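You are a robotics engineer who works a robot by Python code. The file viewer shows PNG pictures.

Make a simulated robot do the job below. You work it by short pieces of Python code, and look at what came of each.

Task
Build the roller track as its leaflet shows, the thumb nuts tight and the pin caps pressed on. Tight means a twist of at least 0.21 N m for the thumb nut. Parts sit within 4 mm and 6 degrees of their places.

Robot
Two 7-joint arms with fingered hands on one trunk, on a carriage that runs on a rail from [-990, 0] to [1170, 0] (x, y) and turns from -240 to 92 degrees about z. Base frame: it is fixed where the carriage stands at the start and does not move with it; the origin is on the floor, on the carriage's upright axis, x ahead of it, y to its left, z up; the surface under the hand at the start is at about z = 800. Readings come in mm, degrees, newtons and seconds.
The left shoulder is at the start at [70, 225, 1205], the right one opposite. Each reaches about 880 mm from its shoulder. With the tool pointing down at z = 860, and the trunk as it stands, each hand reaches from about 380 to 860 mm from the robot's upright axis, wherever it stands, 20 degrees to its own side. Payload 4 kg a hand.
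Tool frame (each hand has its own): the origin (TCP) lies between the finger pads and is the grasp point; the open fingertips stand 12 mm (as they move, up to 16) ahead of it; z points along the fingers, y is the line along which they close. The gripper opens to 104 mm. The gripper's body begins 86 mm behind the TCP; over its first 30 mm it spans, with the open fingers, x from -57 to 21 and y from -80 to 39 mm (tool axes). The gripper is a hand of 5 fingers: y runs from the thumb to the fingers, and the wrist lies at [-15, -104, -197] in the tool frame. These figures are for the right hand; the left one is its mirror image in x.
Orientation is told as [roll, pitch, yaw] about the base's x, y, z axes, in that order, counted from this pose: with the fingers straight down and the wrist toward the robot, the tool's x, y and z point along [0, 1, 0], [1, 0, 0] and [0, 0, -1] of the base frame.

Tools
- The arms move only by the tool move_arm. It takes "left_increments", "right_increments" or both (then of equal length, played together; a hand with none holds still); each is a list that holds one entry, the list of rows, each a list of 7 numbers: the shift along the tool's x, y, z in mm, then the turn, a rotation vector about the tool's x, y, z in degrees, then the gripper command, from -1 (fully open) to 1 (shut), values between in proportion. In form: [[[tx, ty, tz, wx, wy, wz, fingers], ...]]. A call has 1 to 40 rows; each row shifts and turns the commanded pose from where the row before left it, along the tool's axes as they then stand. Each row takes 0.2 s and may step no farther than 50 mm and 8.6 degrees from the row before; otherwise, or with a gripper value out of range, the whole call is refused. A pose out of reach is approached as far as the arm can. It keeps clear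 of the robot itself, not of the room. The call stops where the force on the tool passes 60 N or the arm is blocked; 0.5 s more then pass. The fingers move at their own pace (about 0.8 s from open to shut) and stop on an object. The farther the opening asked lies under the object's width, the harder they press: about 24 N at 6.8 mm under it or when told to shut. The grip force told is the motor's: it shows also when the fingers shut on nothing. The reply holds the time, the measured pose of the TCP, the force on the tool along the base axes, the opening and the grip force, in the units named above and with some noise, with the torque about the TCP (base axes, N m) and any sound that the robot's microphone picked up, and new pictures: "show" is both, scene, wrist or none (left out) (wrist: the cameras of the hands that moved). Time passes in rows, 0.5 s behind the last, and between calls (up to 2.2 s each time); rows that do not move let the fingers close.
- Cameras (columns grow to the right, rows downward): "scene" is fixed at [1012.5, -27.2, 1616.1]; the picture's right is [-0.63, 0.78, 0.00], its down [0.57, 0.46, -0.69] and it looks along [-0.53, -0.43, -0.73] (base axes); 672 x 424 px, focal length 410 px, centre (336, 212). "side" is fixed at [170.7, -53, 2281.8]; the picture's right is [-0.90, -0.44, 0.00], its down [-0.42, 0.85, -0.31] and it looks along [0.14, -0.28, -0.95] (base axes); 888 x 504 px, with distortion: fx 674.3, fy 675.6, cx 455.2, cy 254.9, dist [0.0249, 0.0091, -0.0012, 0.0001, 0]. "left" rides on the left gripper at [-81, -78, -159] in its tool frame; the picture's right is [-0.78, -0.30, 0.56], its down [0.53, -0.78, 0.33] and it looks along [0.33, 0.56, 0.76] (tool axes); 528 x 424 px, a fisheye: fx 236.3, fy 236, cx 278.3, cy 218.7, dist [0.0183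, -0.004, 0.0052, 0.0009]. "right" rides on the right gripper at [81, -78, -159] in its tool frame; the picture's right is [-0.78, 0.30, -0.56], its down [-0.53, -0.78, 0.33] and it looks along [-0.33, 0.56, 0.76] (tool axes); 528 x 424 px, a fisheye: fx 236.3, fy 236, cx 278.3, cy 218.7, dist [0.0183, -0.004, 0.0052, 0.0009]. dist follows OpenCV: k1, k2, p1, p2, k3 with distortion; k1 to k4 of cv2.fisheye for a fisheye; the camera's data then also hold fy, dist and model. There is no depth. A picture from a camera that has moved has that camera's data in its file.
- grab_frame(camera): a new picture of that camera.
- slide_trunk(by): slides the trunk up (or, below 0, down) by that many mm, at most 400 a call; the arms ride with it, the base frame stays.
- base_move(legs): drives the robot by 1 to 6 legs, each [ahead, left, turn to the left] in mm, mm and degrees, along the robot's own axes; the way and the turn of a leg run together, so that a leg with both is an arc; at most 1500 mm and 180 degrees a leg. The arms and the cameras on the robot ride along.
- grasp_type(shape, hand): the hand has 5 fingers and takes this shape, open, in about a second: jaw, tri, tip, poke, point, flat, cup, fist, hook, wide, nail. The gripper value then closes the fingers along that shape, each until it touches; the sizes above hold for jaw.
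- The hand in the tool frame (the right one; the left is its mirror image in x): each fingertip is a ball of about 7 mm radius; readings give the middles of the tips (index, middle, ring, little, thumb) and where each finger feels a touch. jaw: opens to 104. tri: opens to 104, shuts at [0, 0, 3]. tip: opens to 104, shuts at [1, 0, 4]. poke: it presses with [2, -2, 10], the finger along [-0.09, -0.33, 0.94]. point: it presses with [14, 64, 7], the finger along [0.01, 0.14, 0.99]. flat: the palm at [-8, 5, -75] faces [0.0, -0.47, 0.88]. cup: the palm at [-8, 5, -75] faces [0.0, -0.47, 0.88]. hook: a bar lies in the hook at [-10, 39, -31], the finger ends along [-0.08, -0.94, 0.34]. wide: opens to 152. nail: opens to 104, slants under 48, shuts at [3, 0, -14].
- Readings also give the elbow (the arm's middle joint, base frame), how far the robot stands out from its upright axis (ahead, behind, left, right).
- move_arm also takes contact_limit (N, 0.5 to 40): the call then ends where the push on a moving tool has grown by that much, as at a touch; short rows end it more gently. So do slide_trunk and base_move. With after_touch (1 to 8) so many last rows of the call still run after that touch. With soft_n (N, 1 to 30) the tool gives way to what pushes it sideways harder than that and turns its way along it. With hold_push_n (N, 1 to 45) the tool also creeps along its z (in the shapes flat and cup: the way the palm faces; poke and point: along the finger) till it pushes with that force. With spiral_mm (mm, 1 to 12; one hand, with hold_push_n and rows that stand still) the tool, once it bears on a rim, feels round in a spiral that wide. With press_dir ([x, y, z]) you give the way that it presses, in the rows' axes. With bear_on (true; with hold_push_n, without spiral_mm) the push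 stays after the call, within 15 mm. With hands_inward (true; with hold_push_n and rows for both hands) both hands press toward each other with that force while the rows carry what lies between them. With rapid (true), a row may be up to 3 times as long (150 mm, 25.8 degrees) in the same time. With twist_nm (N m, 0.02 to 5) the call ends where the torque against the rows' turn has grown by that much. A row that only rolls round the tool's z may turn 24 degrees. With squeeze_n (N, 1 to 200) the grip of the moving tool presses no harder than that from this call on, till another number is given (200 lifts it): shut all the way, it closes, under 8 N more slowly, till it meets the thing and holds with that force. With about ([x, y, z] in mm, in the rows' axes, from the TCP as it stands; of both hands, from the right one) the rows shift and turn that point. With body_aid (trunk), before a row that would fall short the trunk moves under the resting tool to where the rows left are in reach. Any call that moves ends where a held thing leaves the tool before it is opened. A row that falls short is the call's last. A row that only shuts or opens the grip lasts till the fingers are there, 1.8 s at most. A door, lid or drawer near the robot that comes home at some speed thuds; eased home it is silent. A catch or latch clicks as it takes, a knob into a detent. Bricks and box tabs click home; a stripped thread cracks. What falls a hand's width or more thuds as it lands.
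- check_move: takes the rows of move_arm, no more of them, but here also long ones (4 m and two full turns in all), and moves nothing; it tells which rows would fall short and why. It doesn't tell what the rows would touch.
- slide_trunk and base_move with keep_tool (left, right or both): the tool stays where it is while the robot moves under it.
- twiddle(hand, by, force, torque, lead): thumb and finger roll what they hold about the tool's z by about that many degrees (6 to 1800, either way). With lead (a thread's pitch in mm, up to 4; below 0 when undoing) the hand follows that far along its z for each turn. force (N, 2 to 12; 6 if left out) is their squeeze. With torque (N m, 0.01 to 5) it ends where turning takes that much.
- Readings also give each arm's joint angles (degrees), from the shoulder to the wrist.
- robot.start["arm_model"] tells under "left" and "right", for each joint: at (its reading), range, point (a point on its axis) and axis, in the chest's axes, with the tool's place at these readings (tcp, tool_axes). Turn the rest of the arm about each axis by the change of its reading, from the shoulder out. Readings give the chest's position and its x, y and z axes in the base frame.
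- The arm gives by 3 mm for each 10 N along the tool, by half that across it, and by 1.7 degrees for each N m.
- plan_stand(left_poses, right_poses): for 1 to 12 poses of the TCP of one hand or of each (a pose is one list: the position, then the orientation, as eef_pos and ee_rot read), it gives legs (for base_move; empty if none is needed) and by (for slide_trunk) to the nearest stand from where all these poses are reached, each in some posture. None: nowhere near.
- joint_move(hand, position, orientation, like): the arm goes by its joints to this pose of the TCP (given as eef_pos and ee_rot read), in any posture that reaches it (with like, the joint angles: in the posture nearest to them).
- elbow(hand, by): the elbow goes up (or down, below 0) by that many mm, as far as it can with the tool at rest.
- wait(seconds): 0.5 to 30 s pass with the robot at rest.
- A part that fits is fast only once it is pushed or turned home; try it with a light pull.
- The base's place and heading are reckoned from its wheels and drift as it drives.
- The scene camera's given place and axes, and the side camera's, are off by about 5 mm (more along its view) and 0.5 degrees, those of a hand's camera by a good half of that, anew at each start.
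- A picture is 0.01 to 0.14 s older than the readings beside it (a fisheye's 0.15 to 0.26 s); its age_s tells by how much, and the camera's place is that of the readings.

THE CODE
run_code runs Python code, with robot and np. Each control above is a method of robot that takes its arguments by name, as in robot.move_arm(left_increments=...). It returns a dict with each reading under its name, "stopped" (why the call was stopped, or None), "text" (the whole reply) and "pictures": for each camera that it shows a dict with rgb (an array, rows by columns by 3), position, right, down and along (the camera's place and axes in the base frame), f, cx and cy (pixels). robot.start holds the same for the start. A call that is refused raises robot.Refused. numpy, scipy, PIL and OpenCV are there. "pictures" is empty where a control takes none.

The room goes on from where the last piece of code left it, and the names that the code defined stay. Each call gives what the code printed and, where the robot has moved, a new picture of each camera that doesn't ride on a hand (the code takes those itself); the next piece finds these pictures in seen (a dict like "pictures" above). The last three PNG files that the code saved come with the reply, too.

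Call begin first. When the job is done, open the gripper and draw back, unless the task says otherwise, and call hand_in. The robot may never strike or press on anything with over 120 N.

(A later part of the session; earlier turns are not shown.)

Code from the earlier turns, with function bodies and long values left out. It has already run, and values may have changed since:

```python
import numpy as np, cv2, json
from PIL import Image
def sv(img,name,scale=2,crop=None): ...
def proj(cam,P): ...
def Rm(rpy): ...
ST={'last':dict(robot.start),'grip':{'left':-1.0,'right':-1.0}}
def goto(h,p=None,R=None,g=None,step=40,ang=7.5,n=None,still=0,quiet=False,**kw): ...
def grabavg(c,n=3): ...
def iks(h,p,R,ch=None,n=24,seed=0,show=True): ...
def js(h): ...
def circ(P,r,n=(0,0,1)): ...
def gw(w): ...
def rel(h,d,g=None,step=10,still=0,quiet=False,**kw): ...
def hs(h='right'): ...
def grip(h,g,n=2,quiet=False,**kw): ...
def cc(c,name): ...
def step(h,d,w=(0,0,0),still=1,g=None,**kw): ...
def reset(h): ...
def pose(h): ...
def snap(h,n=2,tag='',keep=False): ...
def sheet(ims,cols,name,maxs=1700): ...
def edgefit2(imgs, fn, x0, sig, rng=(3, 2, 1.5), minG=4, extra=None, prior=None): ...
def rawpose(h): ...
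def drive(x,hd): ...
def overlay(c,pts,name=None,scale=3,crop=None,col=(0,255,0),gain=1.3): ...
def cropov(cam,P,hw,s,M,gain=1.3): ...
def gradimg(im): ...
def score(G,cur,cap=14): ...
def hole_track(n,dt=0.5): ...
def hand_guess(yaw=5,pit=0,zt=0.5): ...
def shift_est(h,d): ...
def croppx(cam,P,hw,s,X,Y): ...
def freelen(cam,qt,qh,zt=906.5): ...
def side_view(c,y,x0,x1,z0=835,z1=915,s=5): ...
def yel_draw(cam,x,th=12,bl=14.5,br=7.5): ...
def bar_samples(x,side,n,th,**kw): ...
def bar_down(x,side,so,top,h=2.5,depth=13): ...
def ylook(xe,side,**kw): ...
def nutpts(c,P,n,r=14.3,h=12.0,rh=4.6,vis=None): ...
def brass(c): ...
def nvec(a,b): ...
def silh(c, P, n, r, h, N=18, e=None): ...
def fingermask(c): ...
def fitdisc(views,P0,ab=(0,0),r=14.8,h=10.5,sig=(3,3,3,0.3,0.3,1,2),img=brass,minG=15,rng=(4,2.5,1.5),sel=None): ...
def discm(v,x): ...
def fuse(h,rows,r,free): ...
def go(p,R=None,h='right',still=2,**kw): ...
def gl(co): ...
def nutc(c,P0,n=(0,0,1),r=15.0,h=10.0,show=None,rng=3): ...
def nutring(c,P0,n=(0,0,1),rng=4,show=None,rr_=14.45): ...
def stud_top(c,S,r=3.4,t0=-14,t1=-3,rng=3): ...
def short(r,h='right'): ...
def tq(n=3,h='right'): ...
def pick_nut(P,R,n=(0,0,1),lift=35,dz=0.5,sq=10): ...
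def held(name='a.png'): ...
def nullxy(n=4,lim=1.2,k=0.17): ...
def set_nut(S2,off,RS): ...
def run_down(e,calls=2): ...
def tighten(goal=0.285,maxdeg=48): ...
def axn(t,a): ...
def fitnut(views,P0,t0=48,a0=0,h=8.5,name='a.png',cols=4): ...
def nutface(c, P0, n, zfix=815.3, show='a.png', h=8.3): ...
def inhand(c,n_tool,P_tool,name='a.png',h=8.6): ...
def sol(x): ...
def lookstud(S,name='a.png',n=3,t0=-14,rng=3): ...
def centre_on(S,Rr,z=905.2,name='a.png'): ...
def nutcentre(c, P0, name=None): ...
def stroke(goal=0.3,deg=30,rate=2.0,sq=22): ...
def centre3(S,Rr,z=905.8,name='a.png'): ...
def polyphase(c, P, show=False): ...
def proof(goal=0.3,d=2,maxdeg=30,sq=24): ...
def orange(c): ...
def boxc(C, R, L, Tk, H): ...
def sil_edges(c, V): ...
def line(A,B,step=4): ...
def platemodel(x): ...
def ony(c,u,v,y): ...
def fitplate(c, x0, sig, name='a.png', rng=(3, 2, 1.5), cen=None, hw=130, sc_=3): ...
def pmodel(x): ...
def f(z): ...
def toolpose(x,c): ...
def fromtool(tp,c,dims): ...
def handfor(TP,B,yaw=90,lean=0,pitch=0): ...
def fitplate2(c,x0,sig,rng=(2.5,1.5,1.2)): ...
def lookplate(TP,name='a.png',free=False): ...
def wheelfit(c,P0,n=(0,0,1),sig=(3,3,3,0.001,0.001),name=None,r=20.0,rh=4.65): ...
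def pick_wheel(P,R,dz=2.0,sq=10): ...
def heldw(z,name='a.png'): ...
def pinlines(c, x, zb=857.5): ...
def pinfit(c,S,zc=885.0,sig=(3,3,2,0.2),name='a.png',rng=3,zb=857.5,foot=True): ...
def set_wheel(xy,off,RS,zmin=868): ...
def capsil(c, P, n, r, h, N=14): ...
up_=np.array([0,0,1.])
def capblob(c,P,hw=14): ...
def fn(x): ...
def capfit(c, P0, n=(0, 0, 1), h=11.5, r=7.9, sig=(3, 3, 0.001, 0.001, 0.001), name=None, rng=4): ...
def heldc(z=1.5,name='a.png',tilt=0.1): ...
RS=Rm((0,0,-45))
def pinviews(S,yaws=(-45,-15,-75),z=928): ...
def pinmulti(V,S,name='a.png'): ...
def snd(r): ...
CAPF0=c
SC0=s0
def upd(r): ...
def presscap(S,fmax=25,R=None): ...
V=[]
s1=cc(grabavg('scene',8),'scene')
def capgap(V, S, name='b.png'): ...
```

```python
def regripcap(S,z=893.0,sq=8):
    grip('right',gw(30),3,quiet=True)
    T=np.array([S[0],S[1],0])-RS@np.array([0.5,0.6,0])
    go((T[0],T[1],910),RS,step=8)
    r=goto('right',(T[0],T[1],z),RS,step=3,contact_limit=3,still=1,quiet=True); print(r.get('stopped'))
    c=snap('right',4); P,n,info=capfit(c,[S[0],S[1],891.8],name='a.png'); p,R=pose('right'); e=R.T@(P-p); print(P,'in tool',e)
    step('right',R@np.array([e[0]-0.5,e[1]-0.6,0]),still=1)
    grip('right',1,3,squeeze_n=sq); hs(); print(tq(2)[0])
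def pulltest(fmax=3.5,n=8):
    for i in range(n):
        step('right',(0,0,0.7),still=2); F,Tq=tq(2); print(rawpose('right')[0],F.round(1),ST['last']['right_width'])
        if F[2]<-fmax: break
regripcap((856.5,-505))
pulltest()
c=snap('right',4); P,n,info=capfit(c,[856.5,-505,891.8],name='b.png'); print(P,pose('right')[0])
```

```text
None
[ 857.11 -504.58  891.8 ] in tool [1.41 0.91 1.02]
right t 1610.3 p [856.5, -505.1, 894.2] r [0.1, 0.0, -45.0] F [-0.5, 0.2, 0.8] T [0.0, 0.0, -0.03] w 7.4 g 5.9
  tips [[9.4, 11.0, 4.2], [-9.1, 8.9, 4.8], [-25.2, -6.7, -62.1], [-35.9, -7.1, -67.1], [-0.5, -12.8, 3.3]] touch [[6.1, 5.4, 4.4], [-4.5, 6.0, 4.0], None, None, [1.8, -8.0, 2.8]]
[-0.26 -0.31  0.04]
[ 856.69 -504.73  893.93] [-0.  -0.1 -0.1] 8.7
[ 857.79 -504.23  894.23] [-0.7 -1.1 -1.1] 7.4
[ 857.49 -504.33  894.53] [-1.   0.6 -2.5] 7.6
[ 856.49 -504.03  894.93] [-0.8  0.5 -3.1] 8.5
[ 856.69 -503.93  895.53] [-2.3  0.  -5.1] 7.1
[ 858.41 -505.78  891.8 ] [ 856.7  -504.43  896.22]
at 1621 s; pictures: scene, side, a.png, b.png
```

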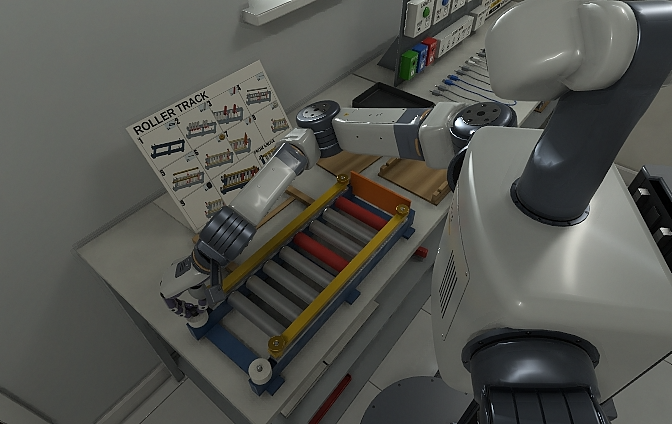

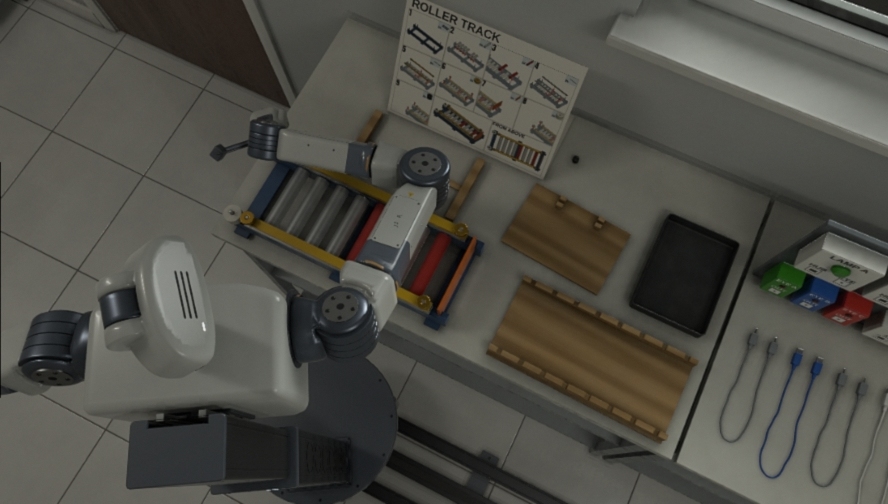

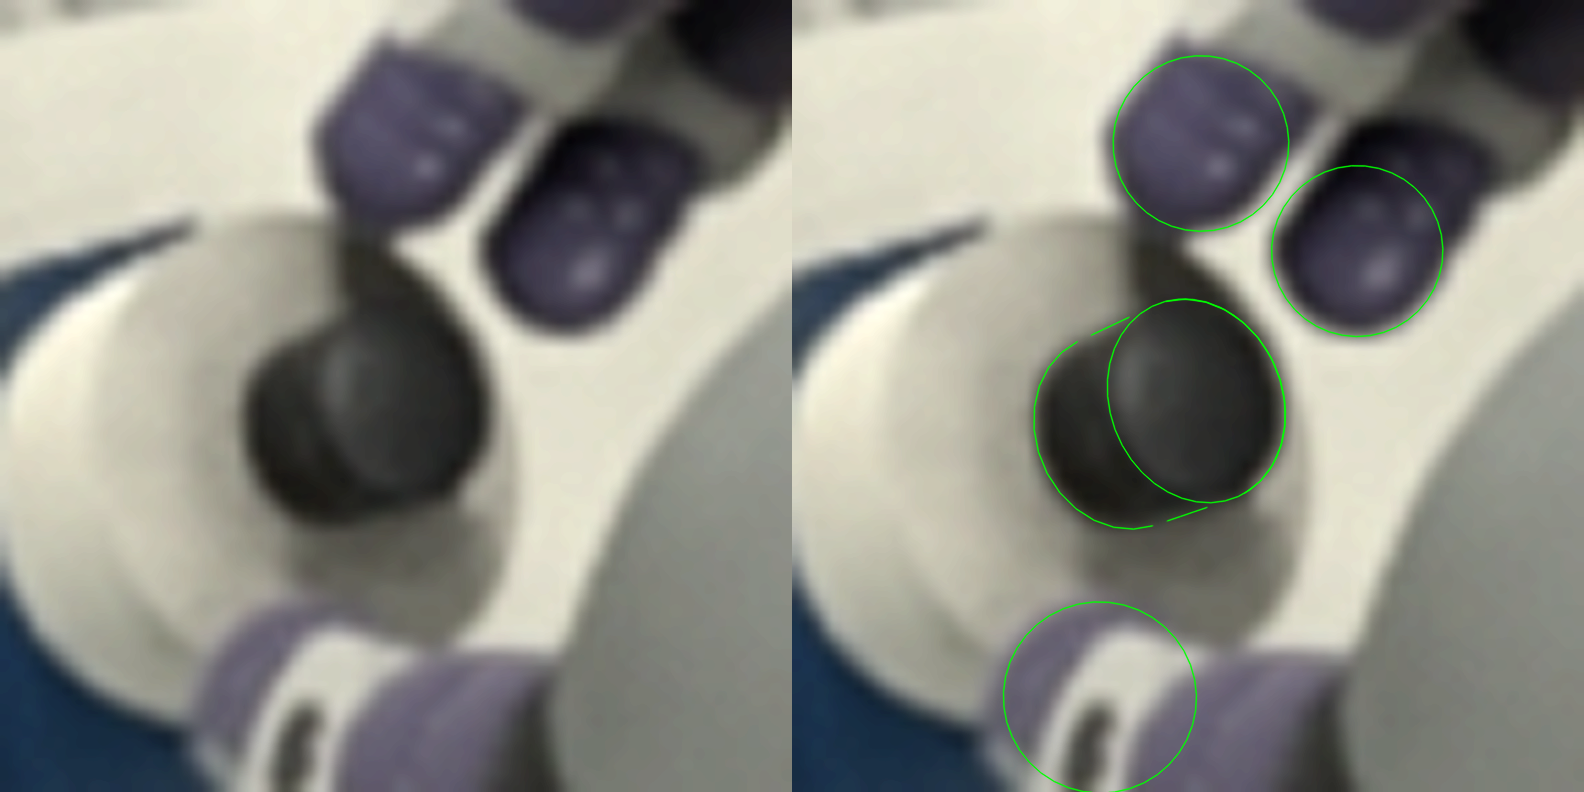

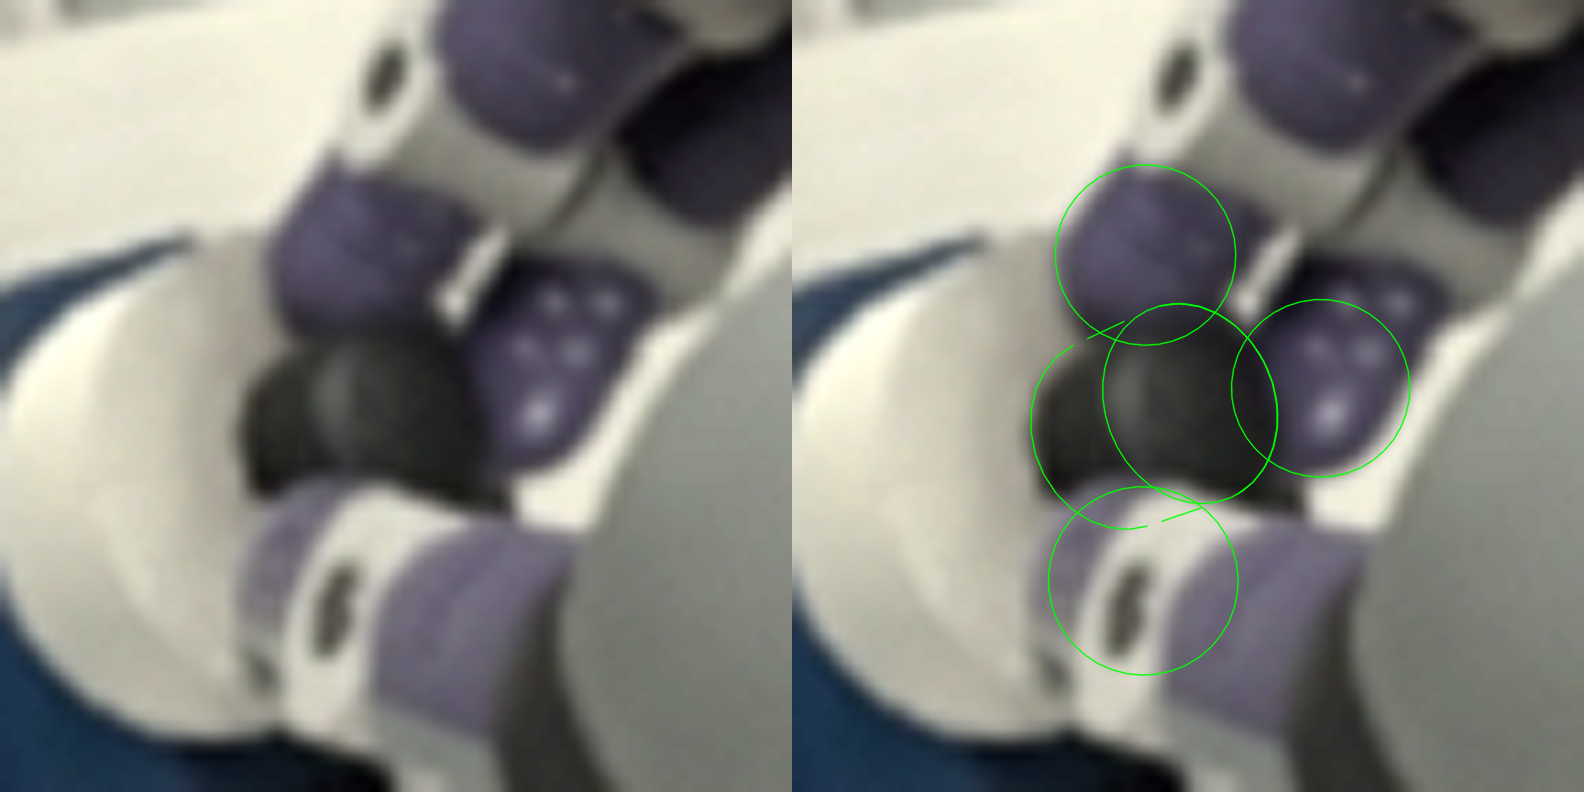

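```python
step('right',(-0.3,0,-2.6),still=2); print(tq(1)[0])
grip('right',gw(30),3); reset('right')
rel('right',(0,0,25),step=5,contact_limit=3,still=1,quiet=True)
grip('right',1,3,squeeze_n=20); hs()
def presstri(S,fmax=30):
    tp=np.mean([upd(robot.wait(seconds=0.5))['right_fingertips'] for i in range(3)],0)[[0,1,4]]; print(tp)
    # circumcentre of the three tips
    A=2*(tp[1:,:2]-tp[0,:2]); b=(tp[1:,:2]**2).sum(1)-(tp[0,:2]**2).sum(); cc_=np.linalg.solve(A,b); print('nest',cc_)
    T=np.array([S[0],S[1],0])-RS@np.array([cc_[0],cc_[1],0])
    go((T[0],T[1],914),RS,step=10)
    r=goto('right',(T[0],T[1],896),RS,step=1.2,contact_limit=2,quiet=True); F,Tq=tq(1); print('touch',r.get('stopped') is not None,pose('right')[0],F); hs()
    if not r.get('stopped'): return
    z0=rawpose('right')[0][2]
    for i in range(16):
        rows=[[0,0,1.2,0,0,0,1.0]]+[[0,0,0,0,0,0,1.0]]*2
        r=upd(robot.move_arm(right_increments=[rows])); F=np.array(r.get('right_mean force',r['right_force'])); print(r['right_eef_pos'],F.round(1),r['right_width'],r.get('right_touch'))
        if F[2]>fmax or np.hypot(*F[:2])>7 or r['right_eef_pos'][2]<z0-6: break
    n=i+1
    upd(robot.move_arm(right_increments=[[[0,0,-1.2*n/3,0,0,0,1.0]]*3+[[0,0,-5,0,0,0,1.0]]*3])); reset('right'); hs()
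presstri((857.2,-504.7))
```

```text
[-1.17  0.19 -0.82]
right t 1623.7 p [856.5, -504.5, 895.9] r [0.1, 0.0, -45.0] F [0.7, -0.2, -0.9] T [-0.02, -0.02, -0.01] w 29.9 g 0.0
right t 1627.7 p [855.1, -505.2, 919.9] r [0.0, 0.0, -45.0] F [1.0, 0.7, -1.0] T [-0.04, -0.01, -0.01] w 0.0 g 20.2
  tips [[8.1, 4.1, 3.8], [-7.5, -1.4, 1.6], [-25.0, -7.0, -60.8], [-36.1, -7.1, -67.0], [2.8, -1.1, 1.2]] touch None
[[ 8.1  4.1  3.8]
 [-7.5 -1.4  1.6]
 [ 2.8 -1.1  1.2]]
nest [-2.67  9.78]
touch True [ 852.89 -496.03  907.03] [0.01 0.47 0.15]
  tips [[8.1, 4.1, 3.8], [-7.5, -1.4, 1.6], [-25.0, -3.6, -64.9], [-37.1, -4.7, -69.3], [2.8, -1.1, 1.2]] touch None
[852.9, -496.7, 907.4] [0.1 0.5 1.2] 0.0 None
[852.5, -495.3, 905.4] [-0.  -0.2  0.5] 0.0 None
[853.5, -496.0, 904.3] [0.2 1.1 1. ] 0.0 None
[853.1, -495.8, 904.1] [1.4 1.5 4.6] 0.0 None
[853.3, -496.0, 903.9] [0.6 2.1 5.2] 0.0 None
[852.7, -495.0, 903.4] [0.7 1.9 6.6] 0.0 None
[851.5, -495.1, 900.4] [1.  3.1 5.6] 0.0 None
  tips [[9.6, 5.2, 5.8], [-8.5, -1.5, 1.5], [-25.0, -5.8, -61.9], [-36.8, -5.9, -67.0], [0.8, 0.5, 0.9]] touch None
at 1640 s; pictures: scene, side
```

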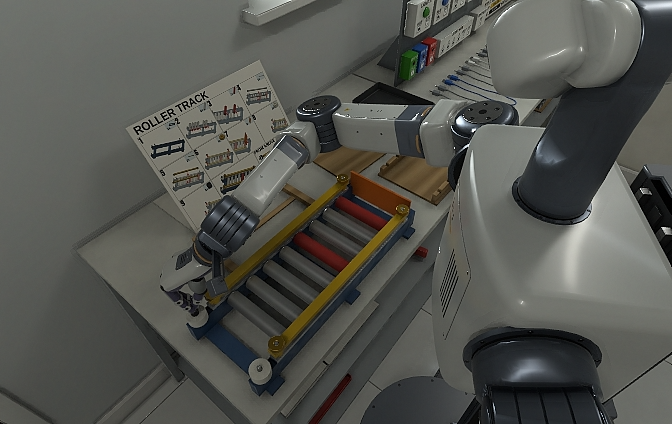

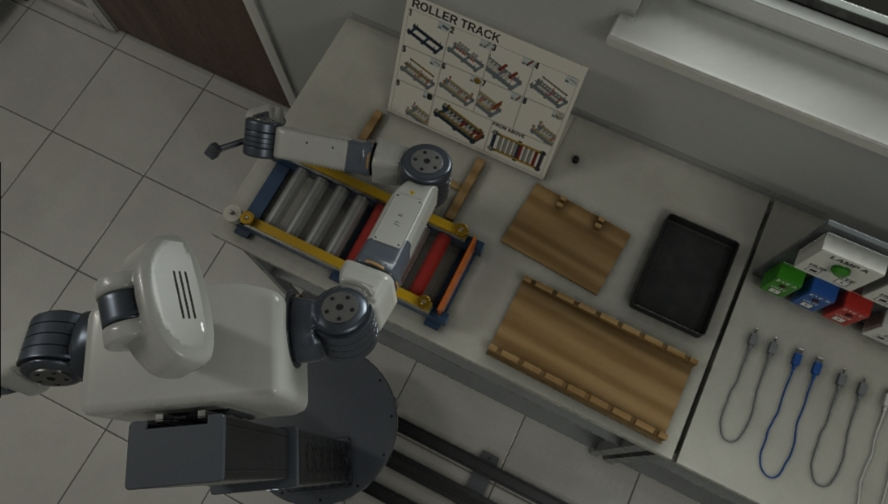

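```python
def presstri(S,fmax=30,c0=(0.5,0.8)):
    T=np.array([S[0],S[1],0])-RS@np.array([c0[0],c0[1],0])
    go((T[0],T[1],916),RS,step=10); hs()
    r=goto('right',(T[0],T[1],896),RS,step=1.2,contact_limit=3,quiet=True); F,Tq=tq(1); print('touch',r.get('stopped') is not None,pose('right')[0],F); hs()
    if not r.get('stopped'): return
    z0=rawpose('right')[0][2]
    for i in range(14):
        rows=[[0,0,1.4,0,0,0,1.0]]+[[0,0,0,0,0,0,1.0]]*2
        r=upd(robot.move_arm(right_increments=[rows])); F=np.array(r.get('right_mean force',r['right_force'])); print(r['right_eef_pos'],F.round(1),r['right_width'],r.get('right_touch'))
        if F[2]>fmax or np.hypot(*F[:2])>7 or r['right_eef_pos'][2]<z0-6: break
    n=i+1; hs()
    upd(robot.move_arm(right_increments=[[[0,0,-1.4*n/3,0,0,0,1.0]]*3+[[0,0,-5,0,0,0,1.0]]*3])); reset('right'); hs()
presstri((857.2,-504.7))
```

```text
tips [[8.3, 3.4, 4.1], [-10.4, -3.2, 1.3], [-24.9, -5.0, -63.7], [-37.0, -5.7, -68.5], [-0.1, 2.5, 0.2]] touch None
touch True [ 856.29 -505.83  906.93] [-0.19  0.48  0.79]
  tips [[11.2, 3.4, 3.7], [-9.3, -7.4, -2.0], [-25.3, -6.0, -60.3], [-37.6, -7.2, -67.7], [0.5, 2.9, 0.2]] touch None
[856.1, -505.8, 907.1] [-0.   0.1  2.4] 0.0 None
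[856.1, -504.8, 907.4] [-0.3  0.6  5. ] 0.0 None
[856.0, -505.2, 907.6] [-1.8 -0.2  8.6] 0.0 None
[856.6, -506.4, 905.5] [-2.6  0.9 10.5] 0.0 None
[856.5, -506.0, 905.2] [-1.7  0.4 11.8] 0.0 None
[857.2, -505.1, 906.1] [-2.7  1.1 13.4] 0.0 [None, None, None, None, [0.1, 0.2, -0.5]]
[856.8, -505.3, 906.4] [-4.   0.  16.7] 0.0 [None, None, None, None, [-0.1, 0.9, 1.1]]
[856.8, -505.1, 906.2] [-3.5 -0.5 18.8] 0.0 [None, None, None, None, [0.2, 0.8, 1.1]]
[857.0, -505.2, 906.2] [-3.7  1.  20. ] 0.0 [None, None, None, None, [-0.1, 0.7, 1.0]]
[857.0, -504.9, 906.2] [-4.3  1.3 23.5] 0.0 [None, None, None, None, [-0.3, 1.0, 1.3]]
[857.1, -504.7, 905.8] [-3.9  2.  24.6] 0.0 [None, None, None, None, [-0.3, 0.4, 0.2]]
[856.5, -503.3, 905.4] [-3.7  2.2 26.5] 0.0 [None, None, None, None, [-1.6, 0.5, 0.0]]
[857.3, -504.0, 906.1] [-4.5  2.  27.9] 0.0 [None, None, None, None, [-0.4, 1.1, 0.0]]
[856.8, -504.9, 905.2] [-4.5  2.8 30.8] 0.0 [None, None, None, None, [1.2, 2.2, 1.8]]
  tips [[9.5, 0.7, 3.6], [-9.8, -8.7, -1.0], [-25.1, -5.7, -61.9], [-35.6, -7.2, -67.5], [0.6, 3.8, -0.7]] touch [None, None, None, None, [1.2, 2.2, 1.8]]
  tips [[9.5, 0.7, 3.6], [-9.8, -8.7, -1.0], [-25.1, -5.7, -61.9], [-35.8, -7.3, -67.4], [-0.6, 4.0, 0.0]] touch None
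at 1662 s; pictures: scene, side
```

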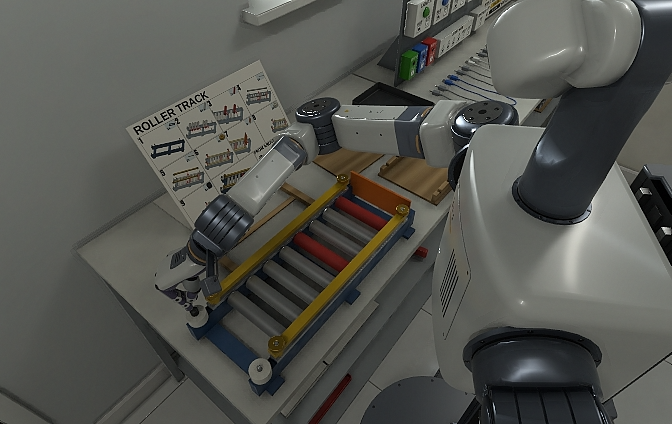

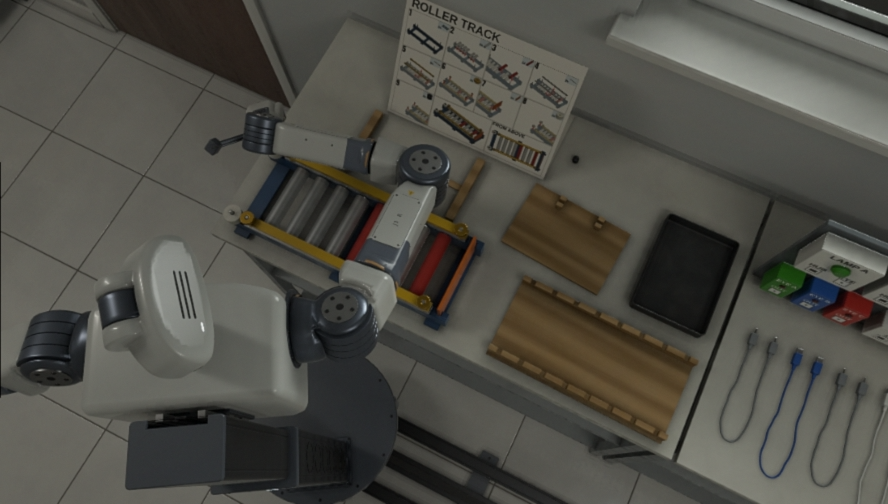

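```python
rel('right',(0,0,8),step=8,quiet=True)
grip('right',gw(50),4); hs()
go(np.array([857,-504,925.]),RS,step=12); upd(robot.wait(seconds=0.5)); V2=[snap('right',4)]
x=capgap(V2,(857,-504.5))
go((856,-506,985),RS,step=20); go((835,-420,985),RS,step=25); js('right')
drive(137,-59.5); js('right')
```

```text
right t 1667.4 p [856.7, -505.6, 930.1] r [-0.5, 0.0, -44.9] F [0.1, 0.5, 0.3] T [-0.02, 0.0, -0.01] w 49.2 g 0.2
  tips [[8.9, 32.2, 4.0], [-7.8, 32.2, 4.3], [-24.6, -7.5, -55.9], [-35.7, -9.8, -62.2], [-0.6, -33.5, 2.3]] touch None
cap rim top z 891.3151601195309 bottom 880.015160119531 [   0.86   -0.1    20.38  856.77 -503.66] 0.1 0.657754563741368
right q [74.9, 26.9, -79.2, 119.5, 44.3, -90.0, 73.4] elbow [469.0, -504.8, 1130.0]
[127.4, -5.1, -59.8] None [ 129.67    0.83 1206.63]
left t 1675.0 p [761.0, -98.6, 1079.9] r [0.1, -0.1, -60.0] F [0.2, -0.6, -0.6] T [0.01, 0.01, -0.01] w 103.8 g 0.1
right t 1675.0 p [370.0, -422.8, 983.5] r [0.1, 0.0, -45.8] F [-0.1, 0.8, 0.1] T [0.01, 0.02, 0.01] w 49.2 g 0.0
right q [75.0, 26.9, -79.1, 119.6, 44.4, -90.0, 73.4] elbow [5.2, -505.8, 1131.2]
at 1675 s; pictures: scene, side, b.png
```

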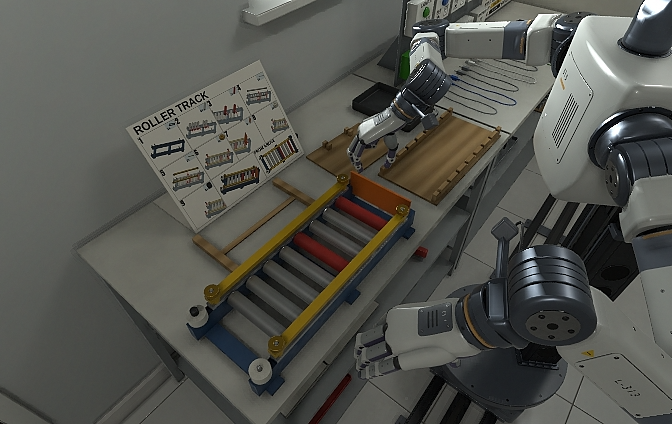

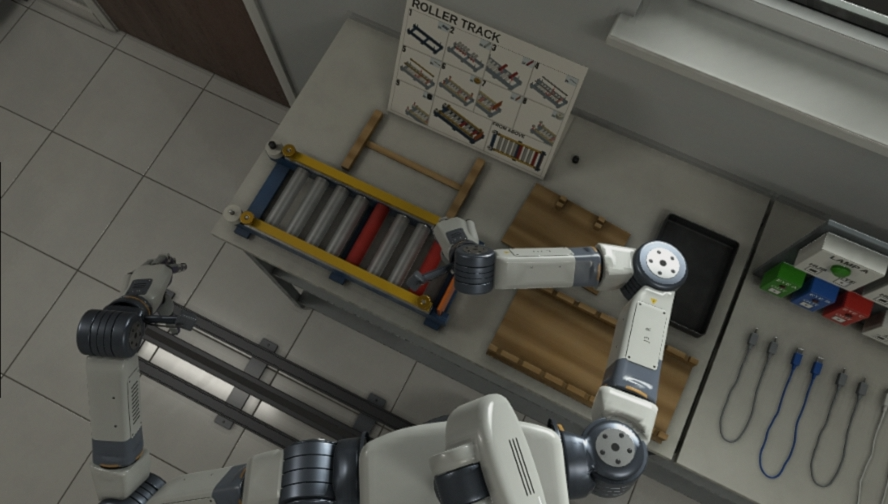

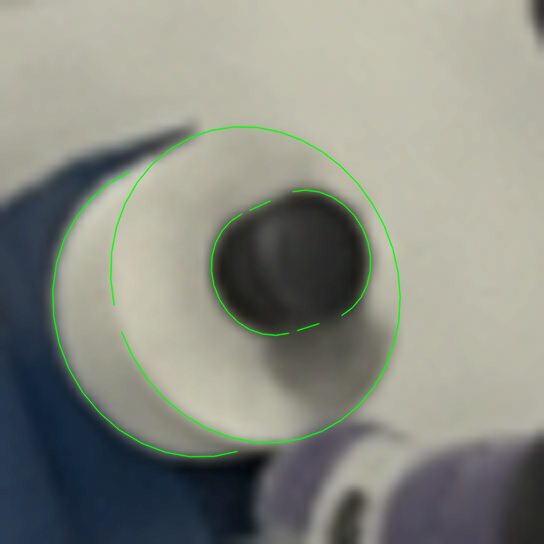

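```python
for yw in(-60,-75,-90,-100):
    print(yw); _=iks('right',np.array([226,-825,812.]),Rm((0,0,yw)))
go((200,-650,960),Rm((0,0,-75)),step=30); js('right')
go((195,-740,930),Rm((0,0,-80)),step=20); js('right')
c=snap('right',4); CE=c
edge=np.linspace([275,-748,800],[275,-895,1064],20)
im=overlay(c,[edge,circ(np.array([226,-825,811.]),8,up_)],None,3,(0,0,528,424),gain=1.4); Image.fromarray(im).save('a.png')
```

```text
-60
  mg 39 [ 65.  30. -71.  41.  63. -41.  15.] elbow [ -24. -491. 1084.]
  mg 39 [ 54.  23. -33.  41.  37. -51.   3.] elbow [   0. -466. 1035.]
  mg 28 [ 52.   5.  18.  41.   0. -57. -19.] elbow [  78. -432. 1014.]
  mg 17 [ 62.  -6.  61.  41. -32. -53. -38.] elbow [ 141. -425. 1054.]
  mg 15 [ 78.  -8. 109.  41. 114.  40. 127.] elbow [ 161. -444. 1129.]
-75
  mg 42 [ 65.  29. -72.  44.  48. -47.  40.] elbow [ -17. -490. 1083.]
  mg 41 [ 52.  18. -23.  44.  16. -56.  21.] elbow [  21. -452. 1019.]
  mg 40 [  76.   30. -102.   44. -114.   38. -132.] elbow [ -12. -504. 1128.]
  mg 29 [ 50.   6.   9.  44.  -6. -57.   6.] elbow [  74. -427. 1005.]
  mg 17 [ 56.  -6.  44.  44. -32. -53. -11.] elbow [ 136. -412. 1029.]
-90
  mg 40 [  76.   26. -104.   42. -120.   47. -113.] elbow [   9. -502. 1129.]
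  mg 40 [ 66.  26. -73.  42.  39. -55.  59.] elbow [   2. -489. 1083.]
  mg 35 [ 52.  12. -14.  42.  -2. -61.  36.] elbow [  52. -442. 1015.]
  mg 13 [ 58. -10.  49.  42. -51. -50.  10.] elbow [ 154. -407. 1040.]
  mg 9 [  54.   -4.   30.   42.  144.   55. -163.] elbow [ 126. -411. 1020.]
-100
  mg 37 [  77.   23. -105.   39. -121.   52. -104.] elbow [  29. -499. 1127.]
  mg 37 [ 67.  23. -73.  39.  36. -60.  68.] elbow [  22. -486. 1084.]
  mg 37 [ 57.  17. -39.  39.  11. -64.  57.] elbow [  39. -463. 1043.]
  mg 31 [ 53.   8.  -9.  39. -13. -64.  45.] elbow [  74. -439. 1021.]
  mg 16 [  57.   -7.   37.   39.  129.   55. -151.] elbow [ 142. -412. 1035.]
right q [70.0, 53.8, -73.3, 106.4, 44.9, -79.0, 68.0] elbow [-153.6, -483.0, 1140.1]
right q [70.6, 48.4, -74.5, 86.2, 45.0, -70.3, 62.3] elbow [-123.5, -493.4, 1131.1]
at 1679 s; pictures: scene, side, a.png
```

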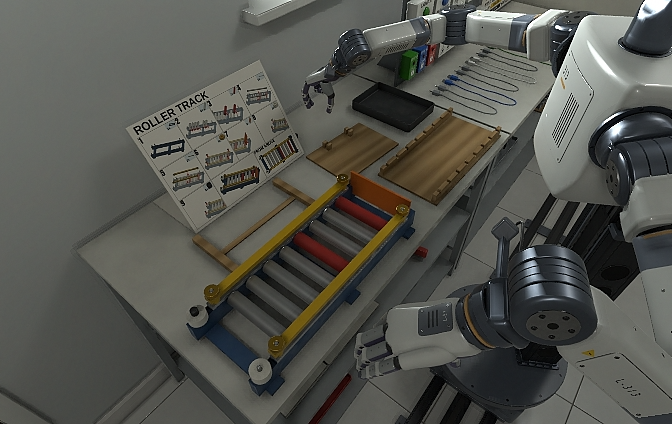

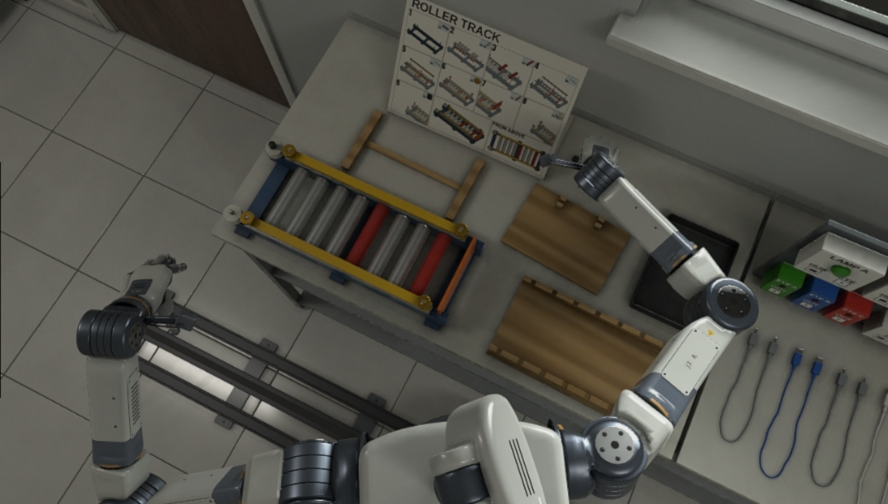

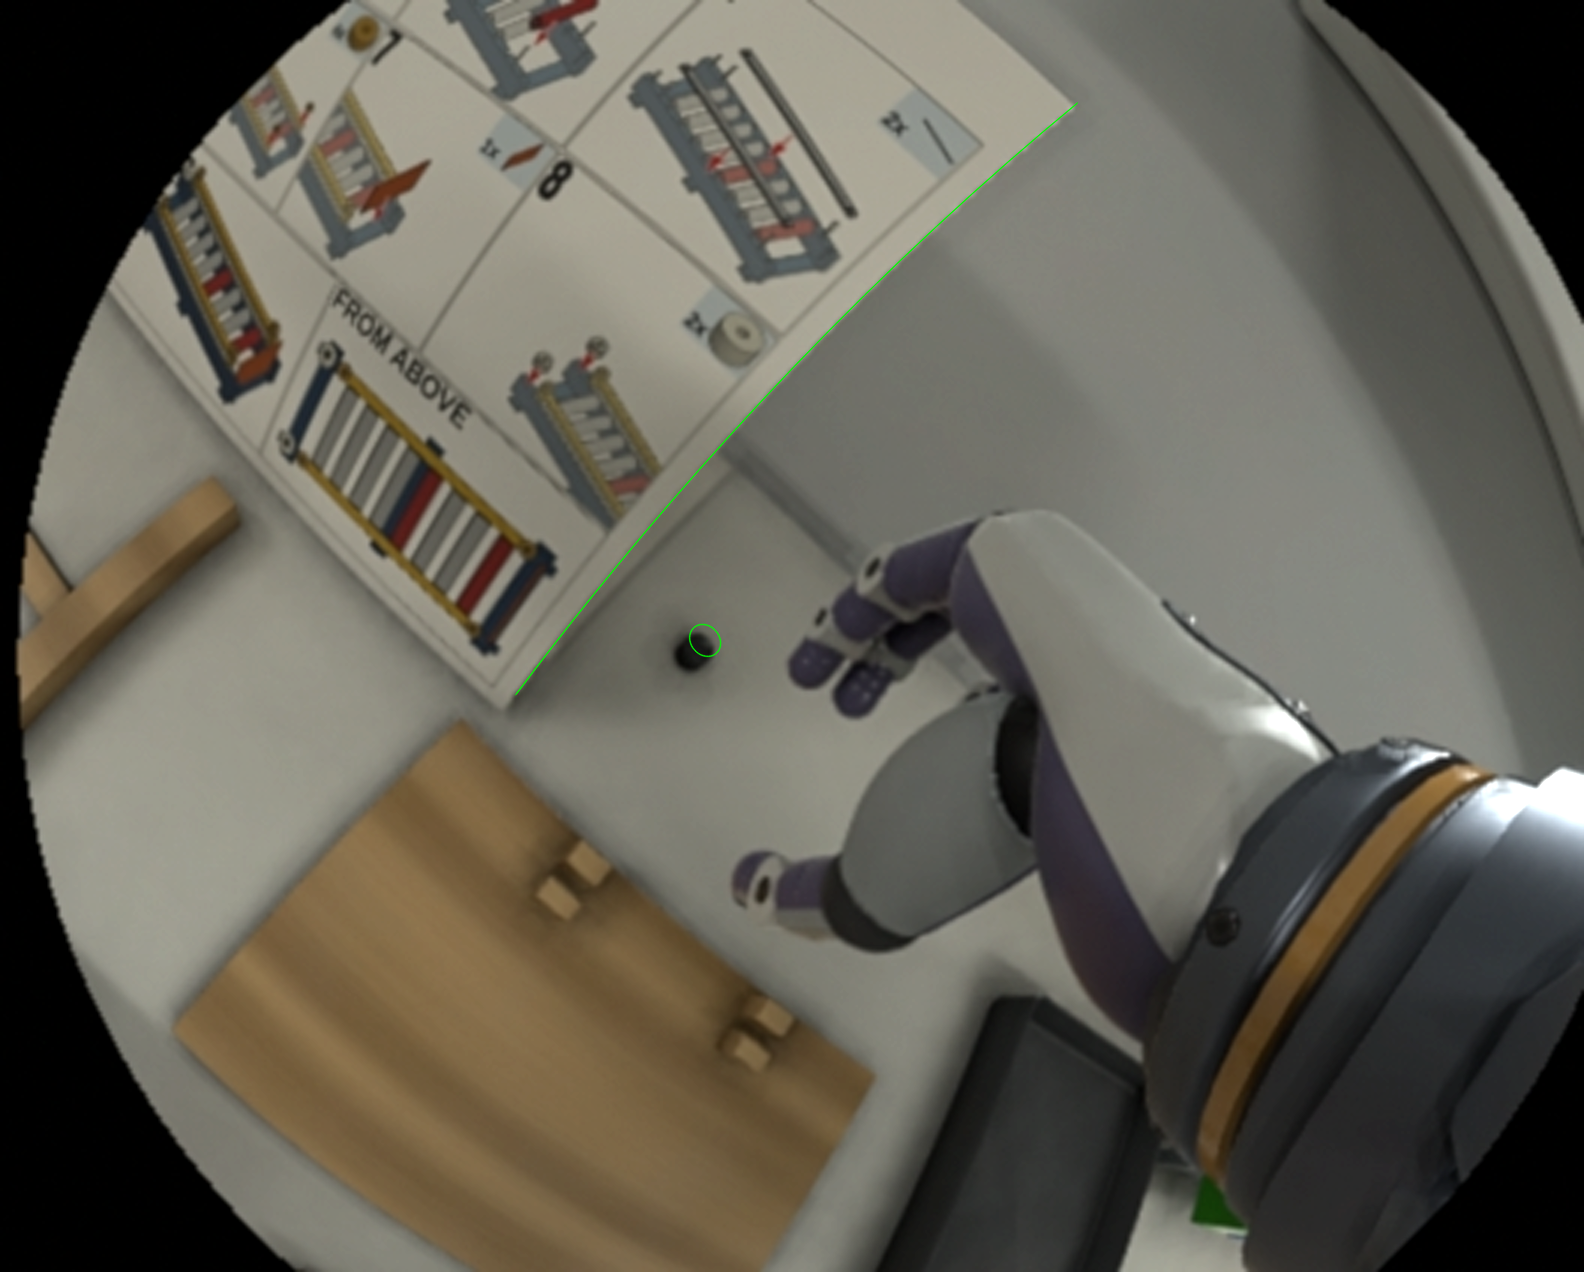

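```python
RC=Rm((0,0,-90))
P,n,info=capfit(CE,[227,-820,811.5]); print(P,info)
grip('right',gw(30),3,quiet=True,squeeze_n=7)
go((200,-800,880),RC,step=15)
r=goto('right',(P[0]-0.5,P[1]+0.6,842),RC,step=6,contact_limit=3,still=2); js('right')
upd(robot.wait(seconds=1))
c=snap('right',4); P,n,info=capfit(c,[P[0],P[1],811.5],name='a.png'); p,R=pose('right'); print(P,info,'in tool',R.T@(P-p)); sv(c['rgb'],'b.png',2)
```

```text
[ 226.05 -819.2   811.5 ] {'n': [(36, 36)], 'med': 0.25, 'sd': array([0.19, 0.3 , 0.  , 0.  , 0.  ])}
right t 1685.3 p [227.6, -818.0, 842.6] r [0.0, 0.1, -89.8] F [-0.1, -0.4, 0.6] T [0.0, -0.02, -0.01] w 27.7 g 0.0
right q [67.8, 29.1, -74.4, 49.6, 40.4, -59.0, 60.8] elbow [-14.6, -497.8, 1098.6]
[ 224.99 -819.07  811.5 ] {'n': [(36, 36)], 'med': 0.19, 'sd': array([0.13, 0.12, 0.  , 0.  , 0.  ])} in tool [-1.24  0.93 30.54]
at 1686 s; pictures: scene, side, a.png, b.png
```

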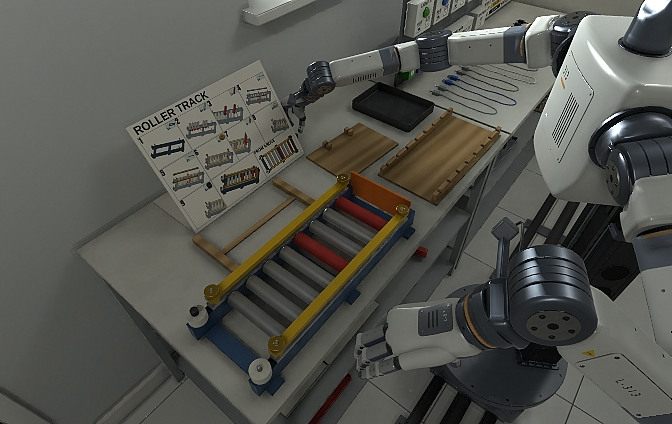

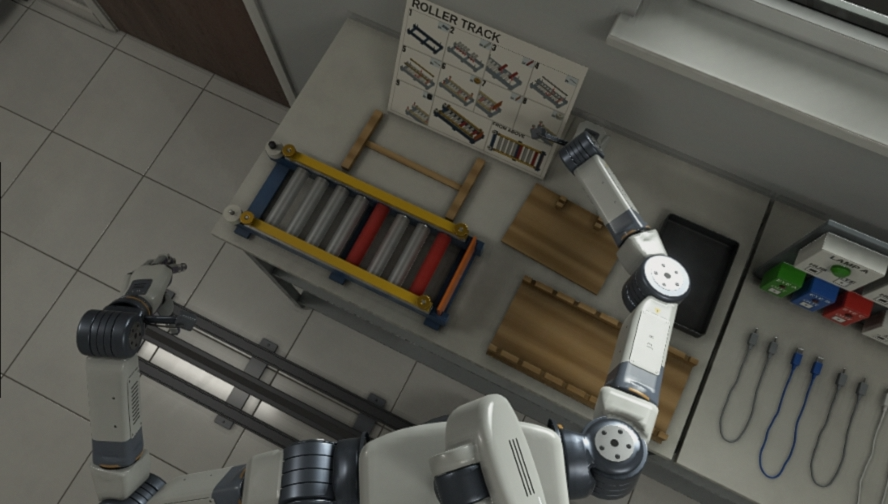

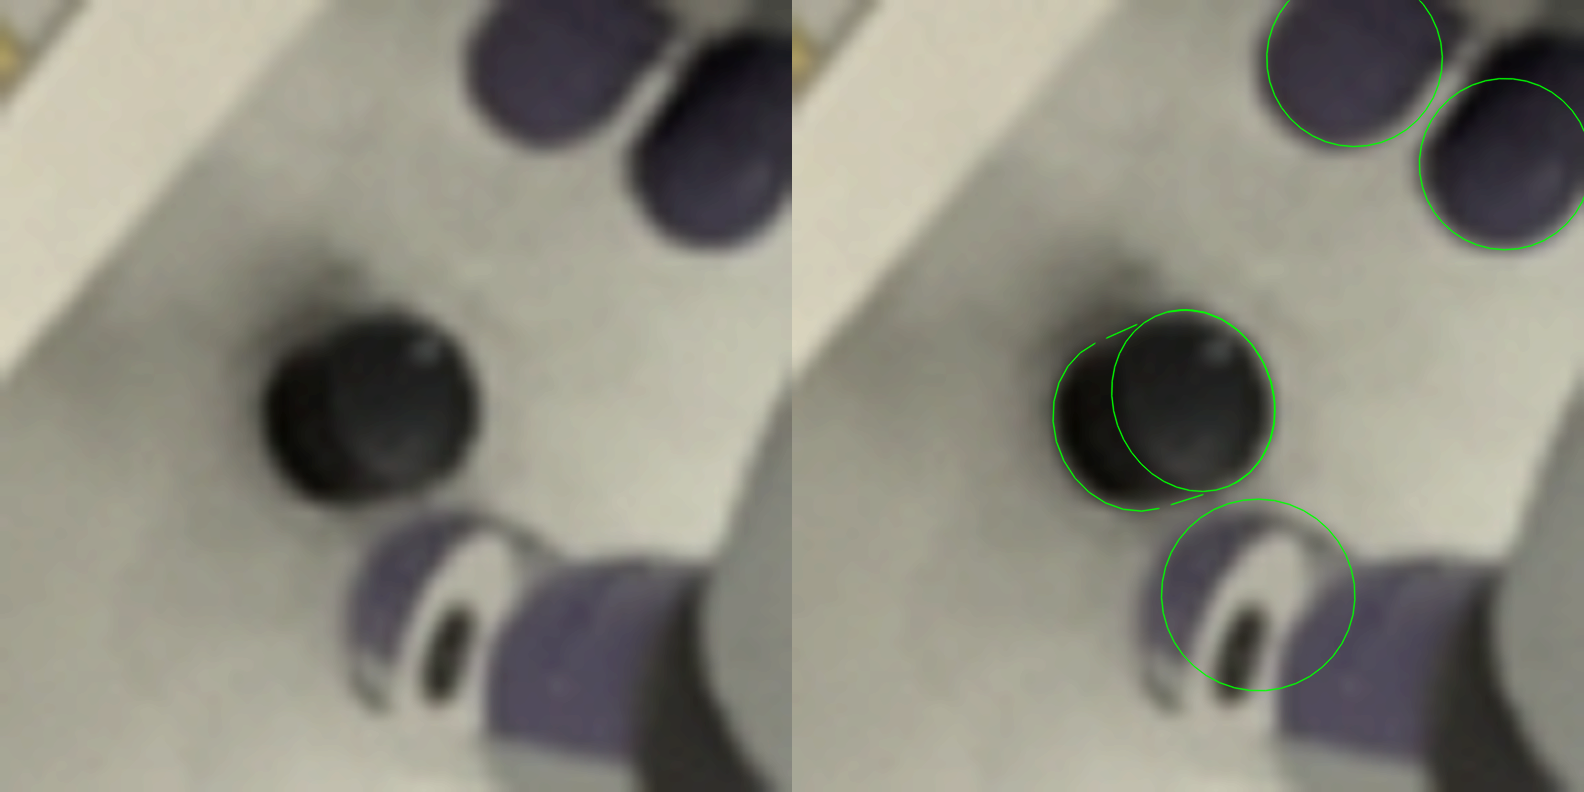

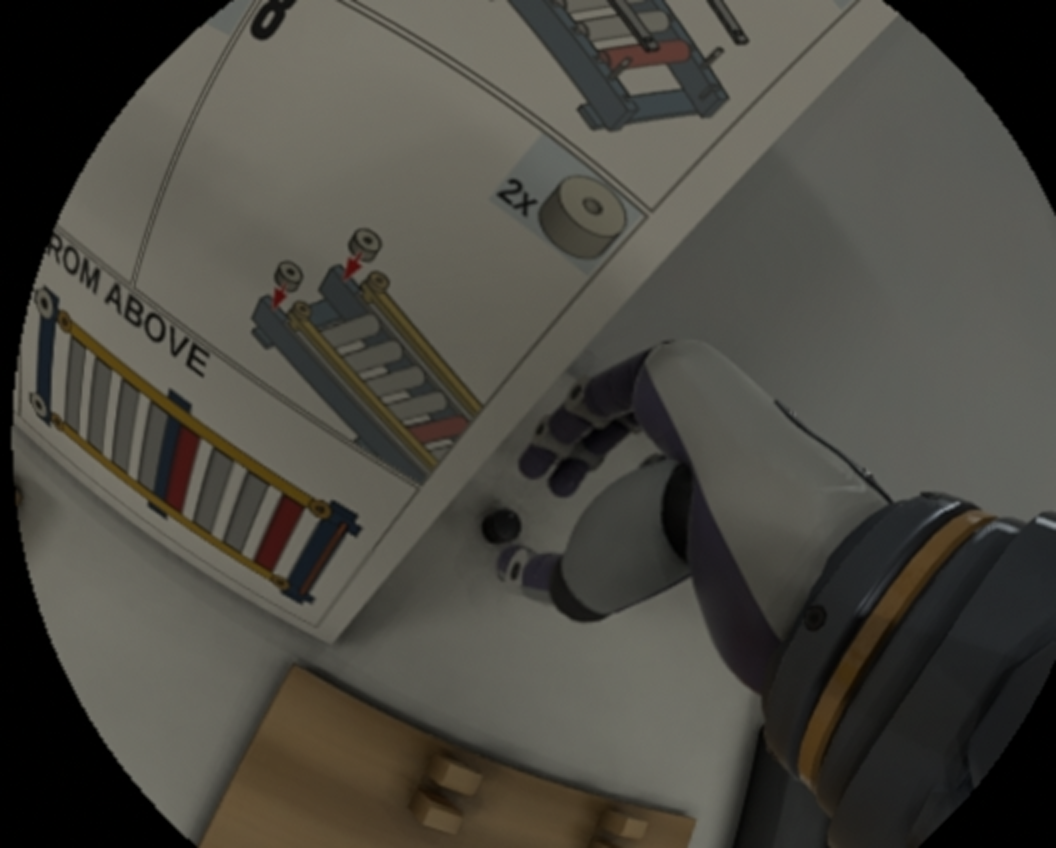

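```python
T=P-RC@np.array([0.2,0.6,0])
goto('right',(T[0],T[1],821),RC,step=5,contact_limit=3,still=1,quiet=True)
r=rel('right',(0,0,-12),step=1.5,contact_limit=2.0,quiet=True); print(r.get('stopped')); F,Tq=tq(1); print(pose('right')[0],F); hs()
c=snap('right',4); p,R=pose('right'); P,n,info=capfit(c,[P[0],P[1],p[2]-1.5],name='b.png'); e=R.T@(P-p); print(P,info,'in tool',e)
if r.get('stopped') and abs(p[2]-814)<3.5 and np.linalg.norm(e[:2])<4:
    step('right',R@np.array([e[0]-0.4,e[1]-0.7,0])+[0,0,0.3*(F[2]>0.7)],still=1)
    r=grip('right',1,3,squeeze_n=7); hs(); print(tq(1))
    r=rel('right',(0,0,25),step=6,still=2); hs()
    eb=heldc()
```

```text
stopped in row 8 (right hand): the force on the tool changed by as much as was asked; the commanded pose now lies on the row's line, as far along as the tool got
[ 224.68 -819.9   810.23] [-0.29  0.47  0.34]
  tips [[7.3, 22.1, 4.3], [-8.3, 21.2, 3.9], [-24.6, -7.5, -55.9], [-36.3, -7.1, -62.6], [0.0, -22.1, 2.6]] touch [None, None, None, None, [4.0, -26.9, 12.0]]
[ 226.07 -820.1   808.73] {'n': [(33, 36)], 'med': 0.08, 'sd': array([0.08, 0.07, 0.  , 0.  , 0.  ])} in tool [1.39 0.2  1.5 ]
at 1691 s; pictures: scene, side, b.png
```

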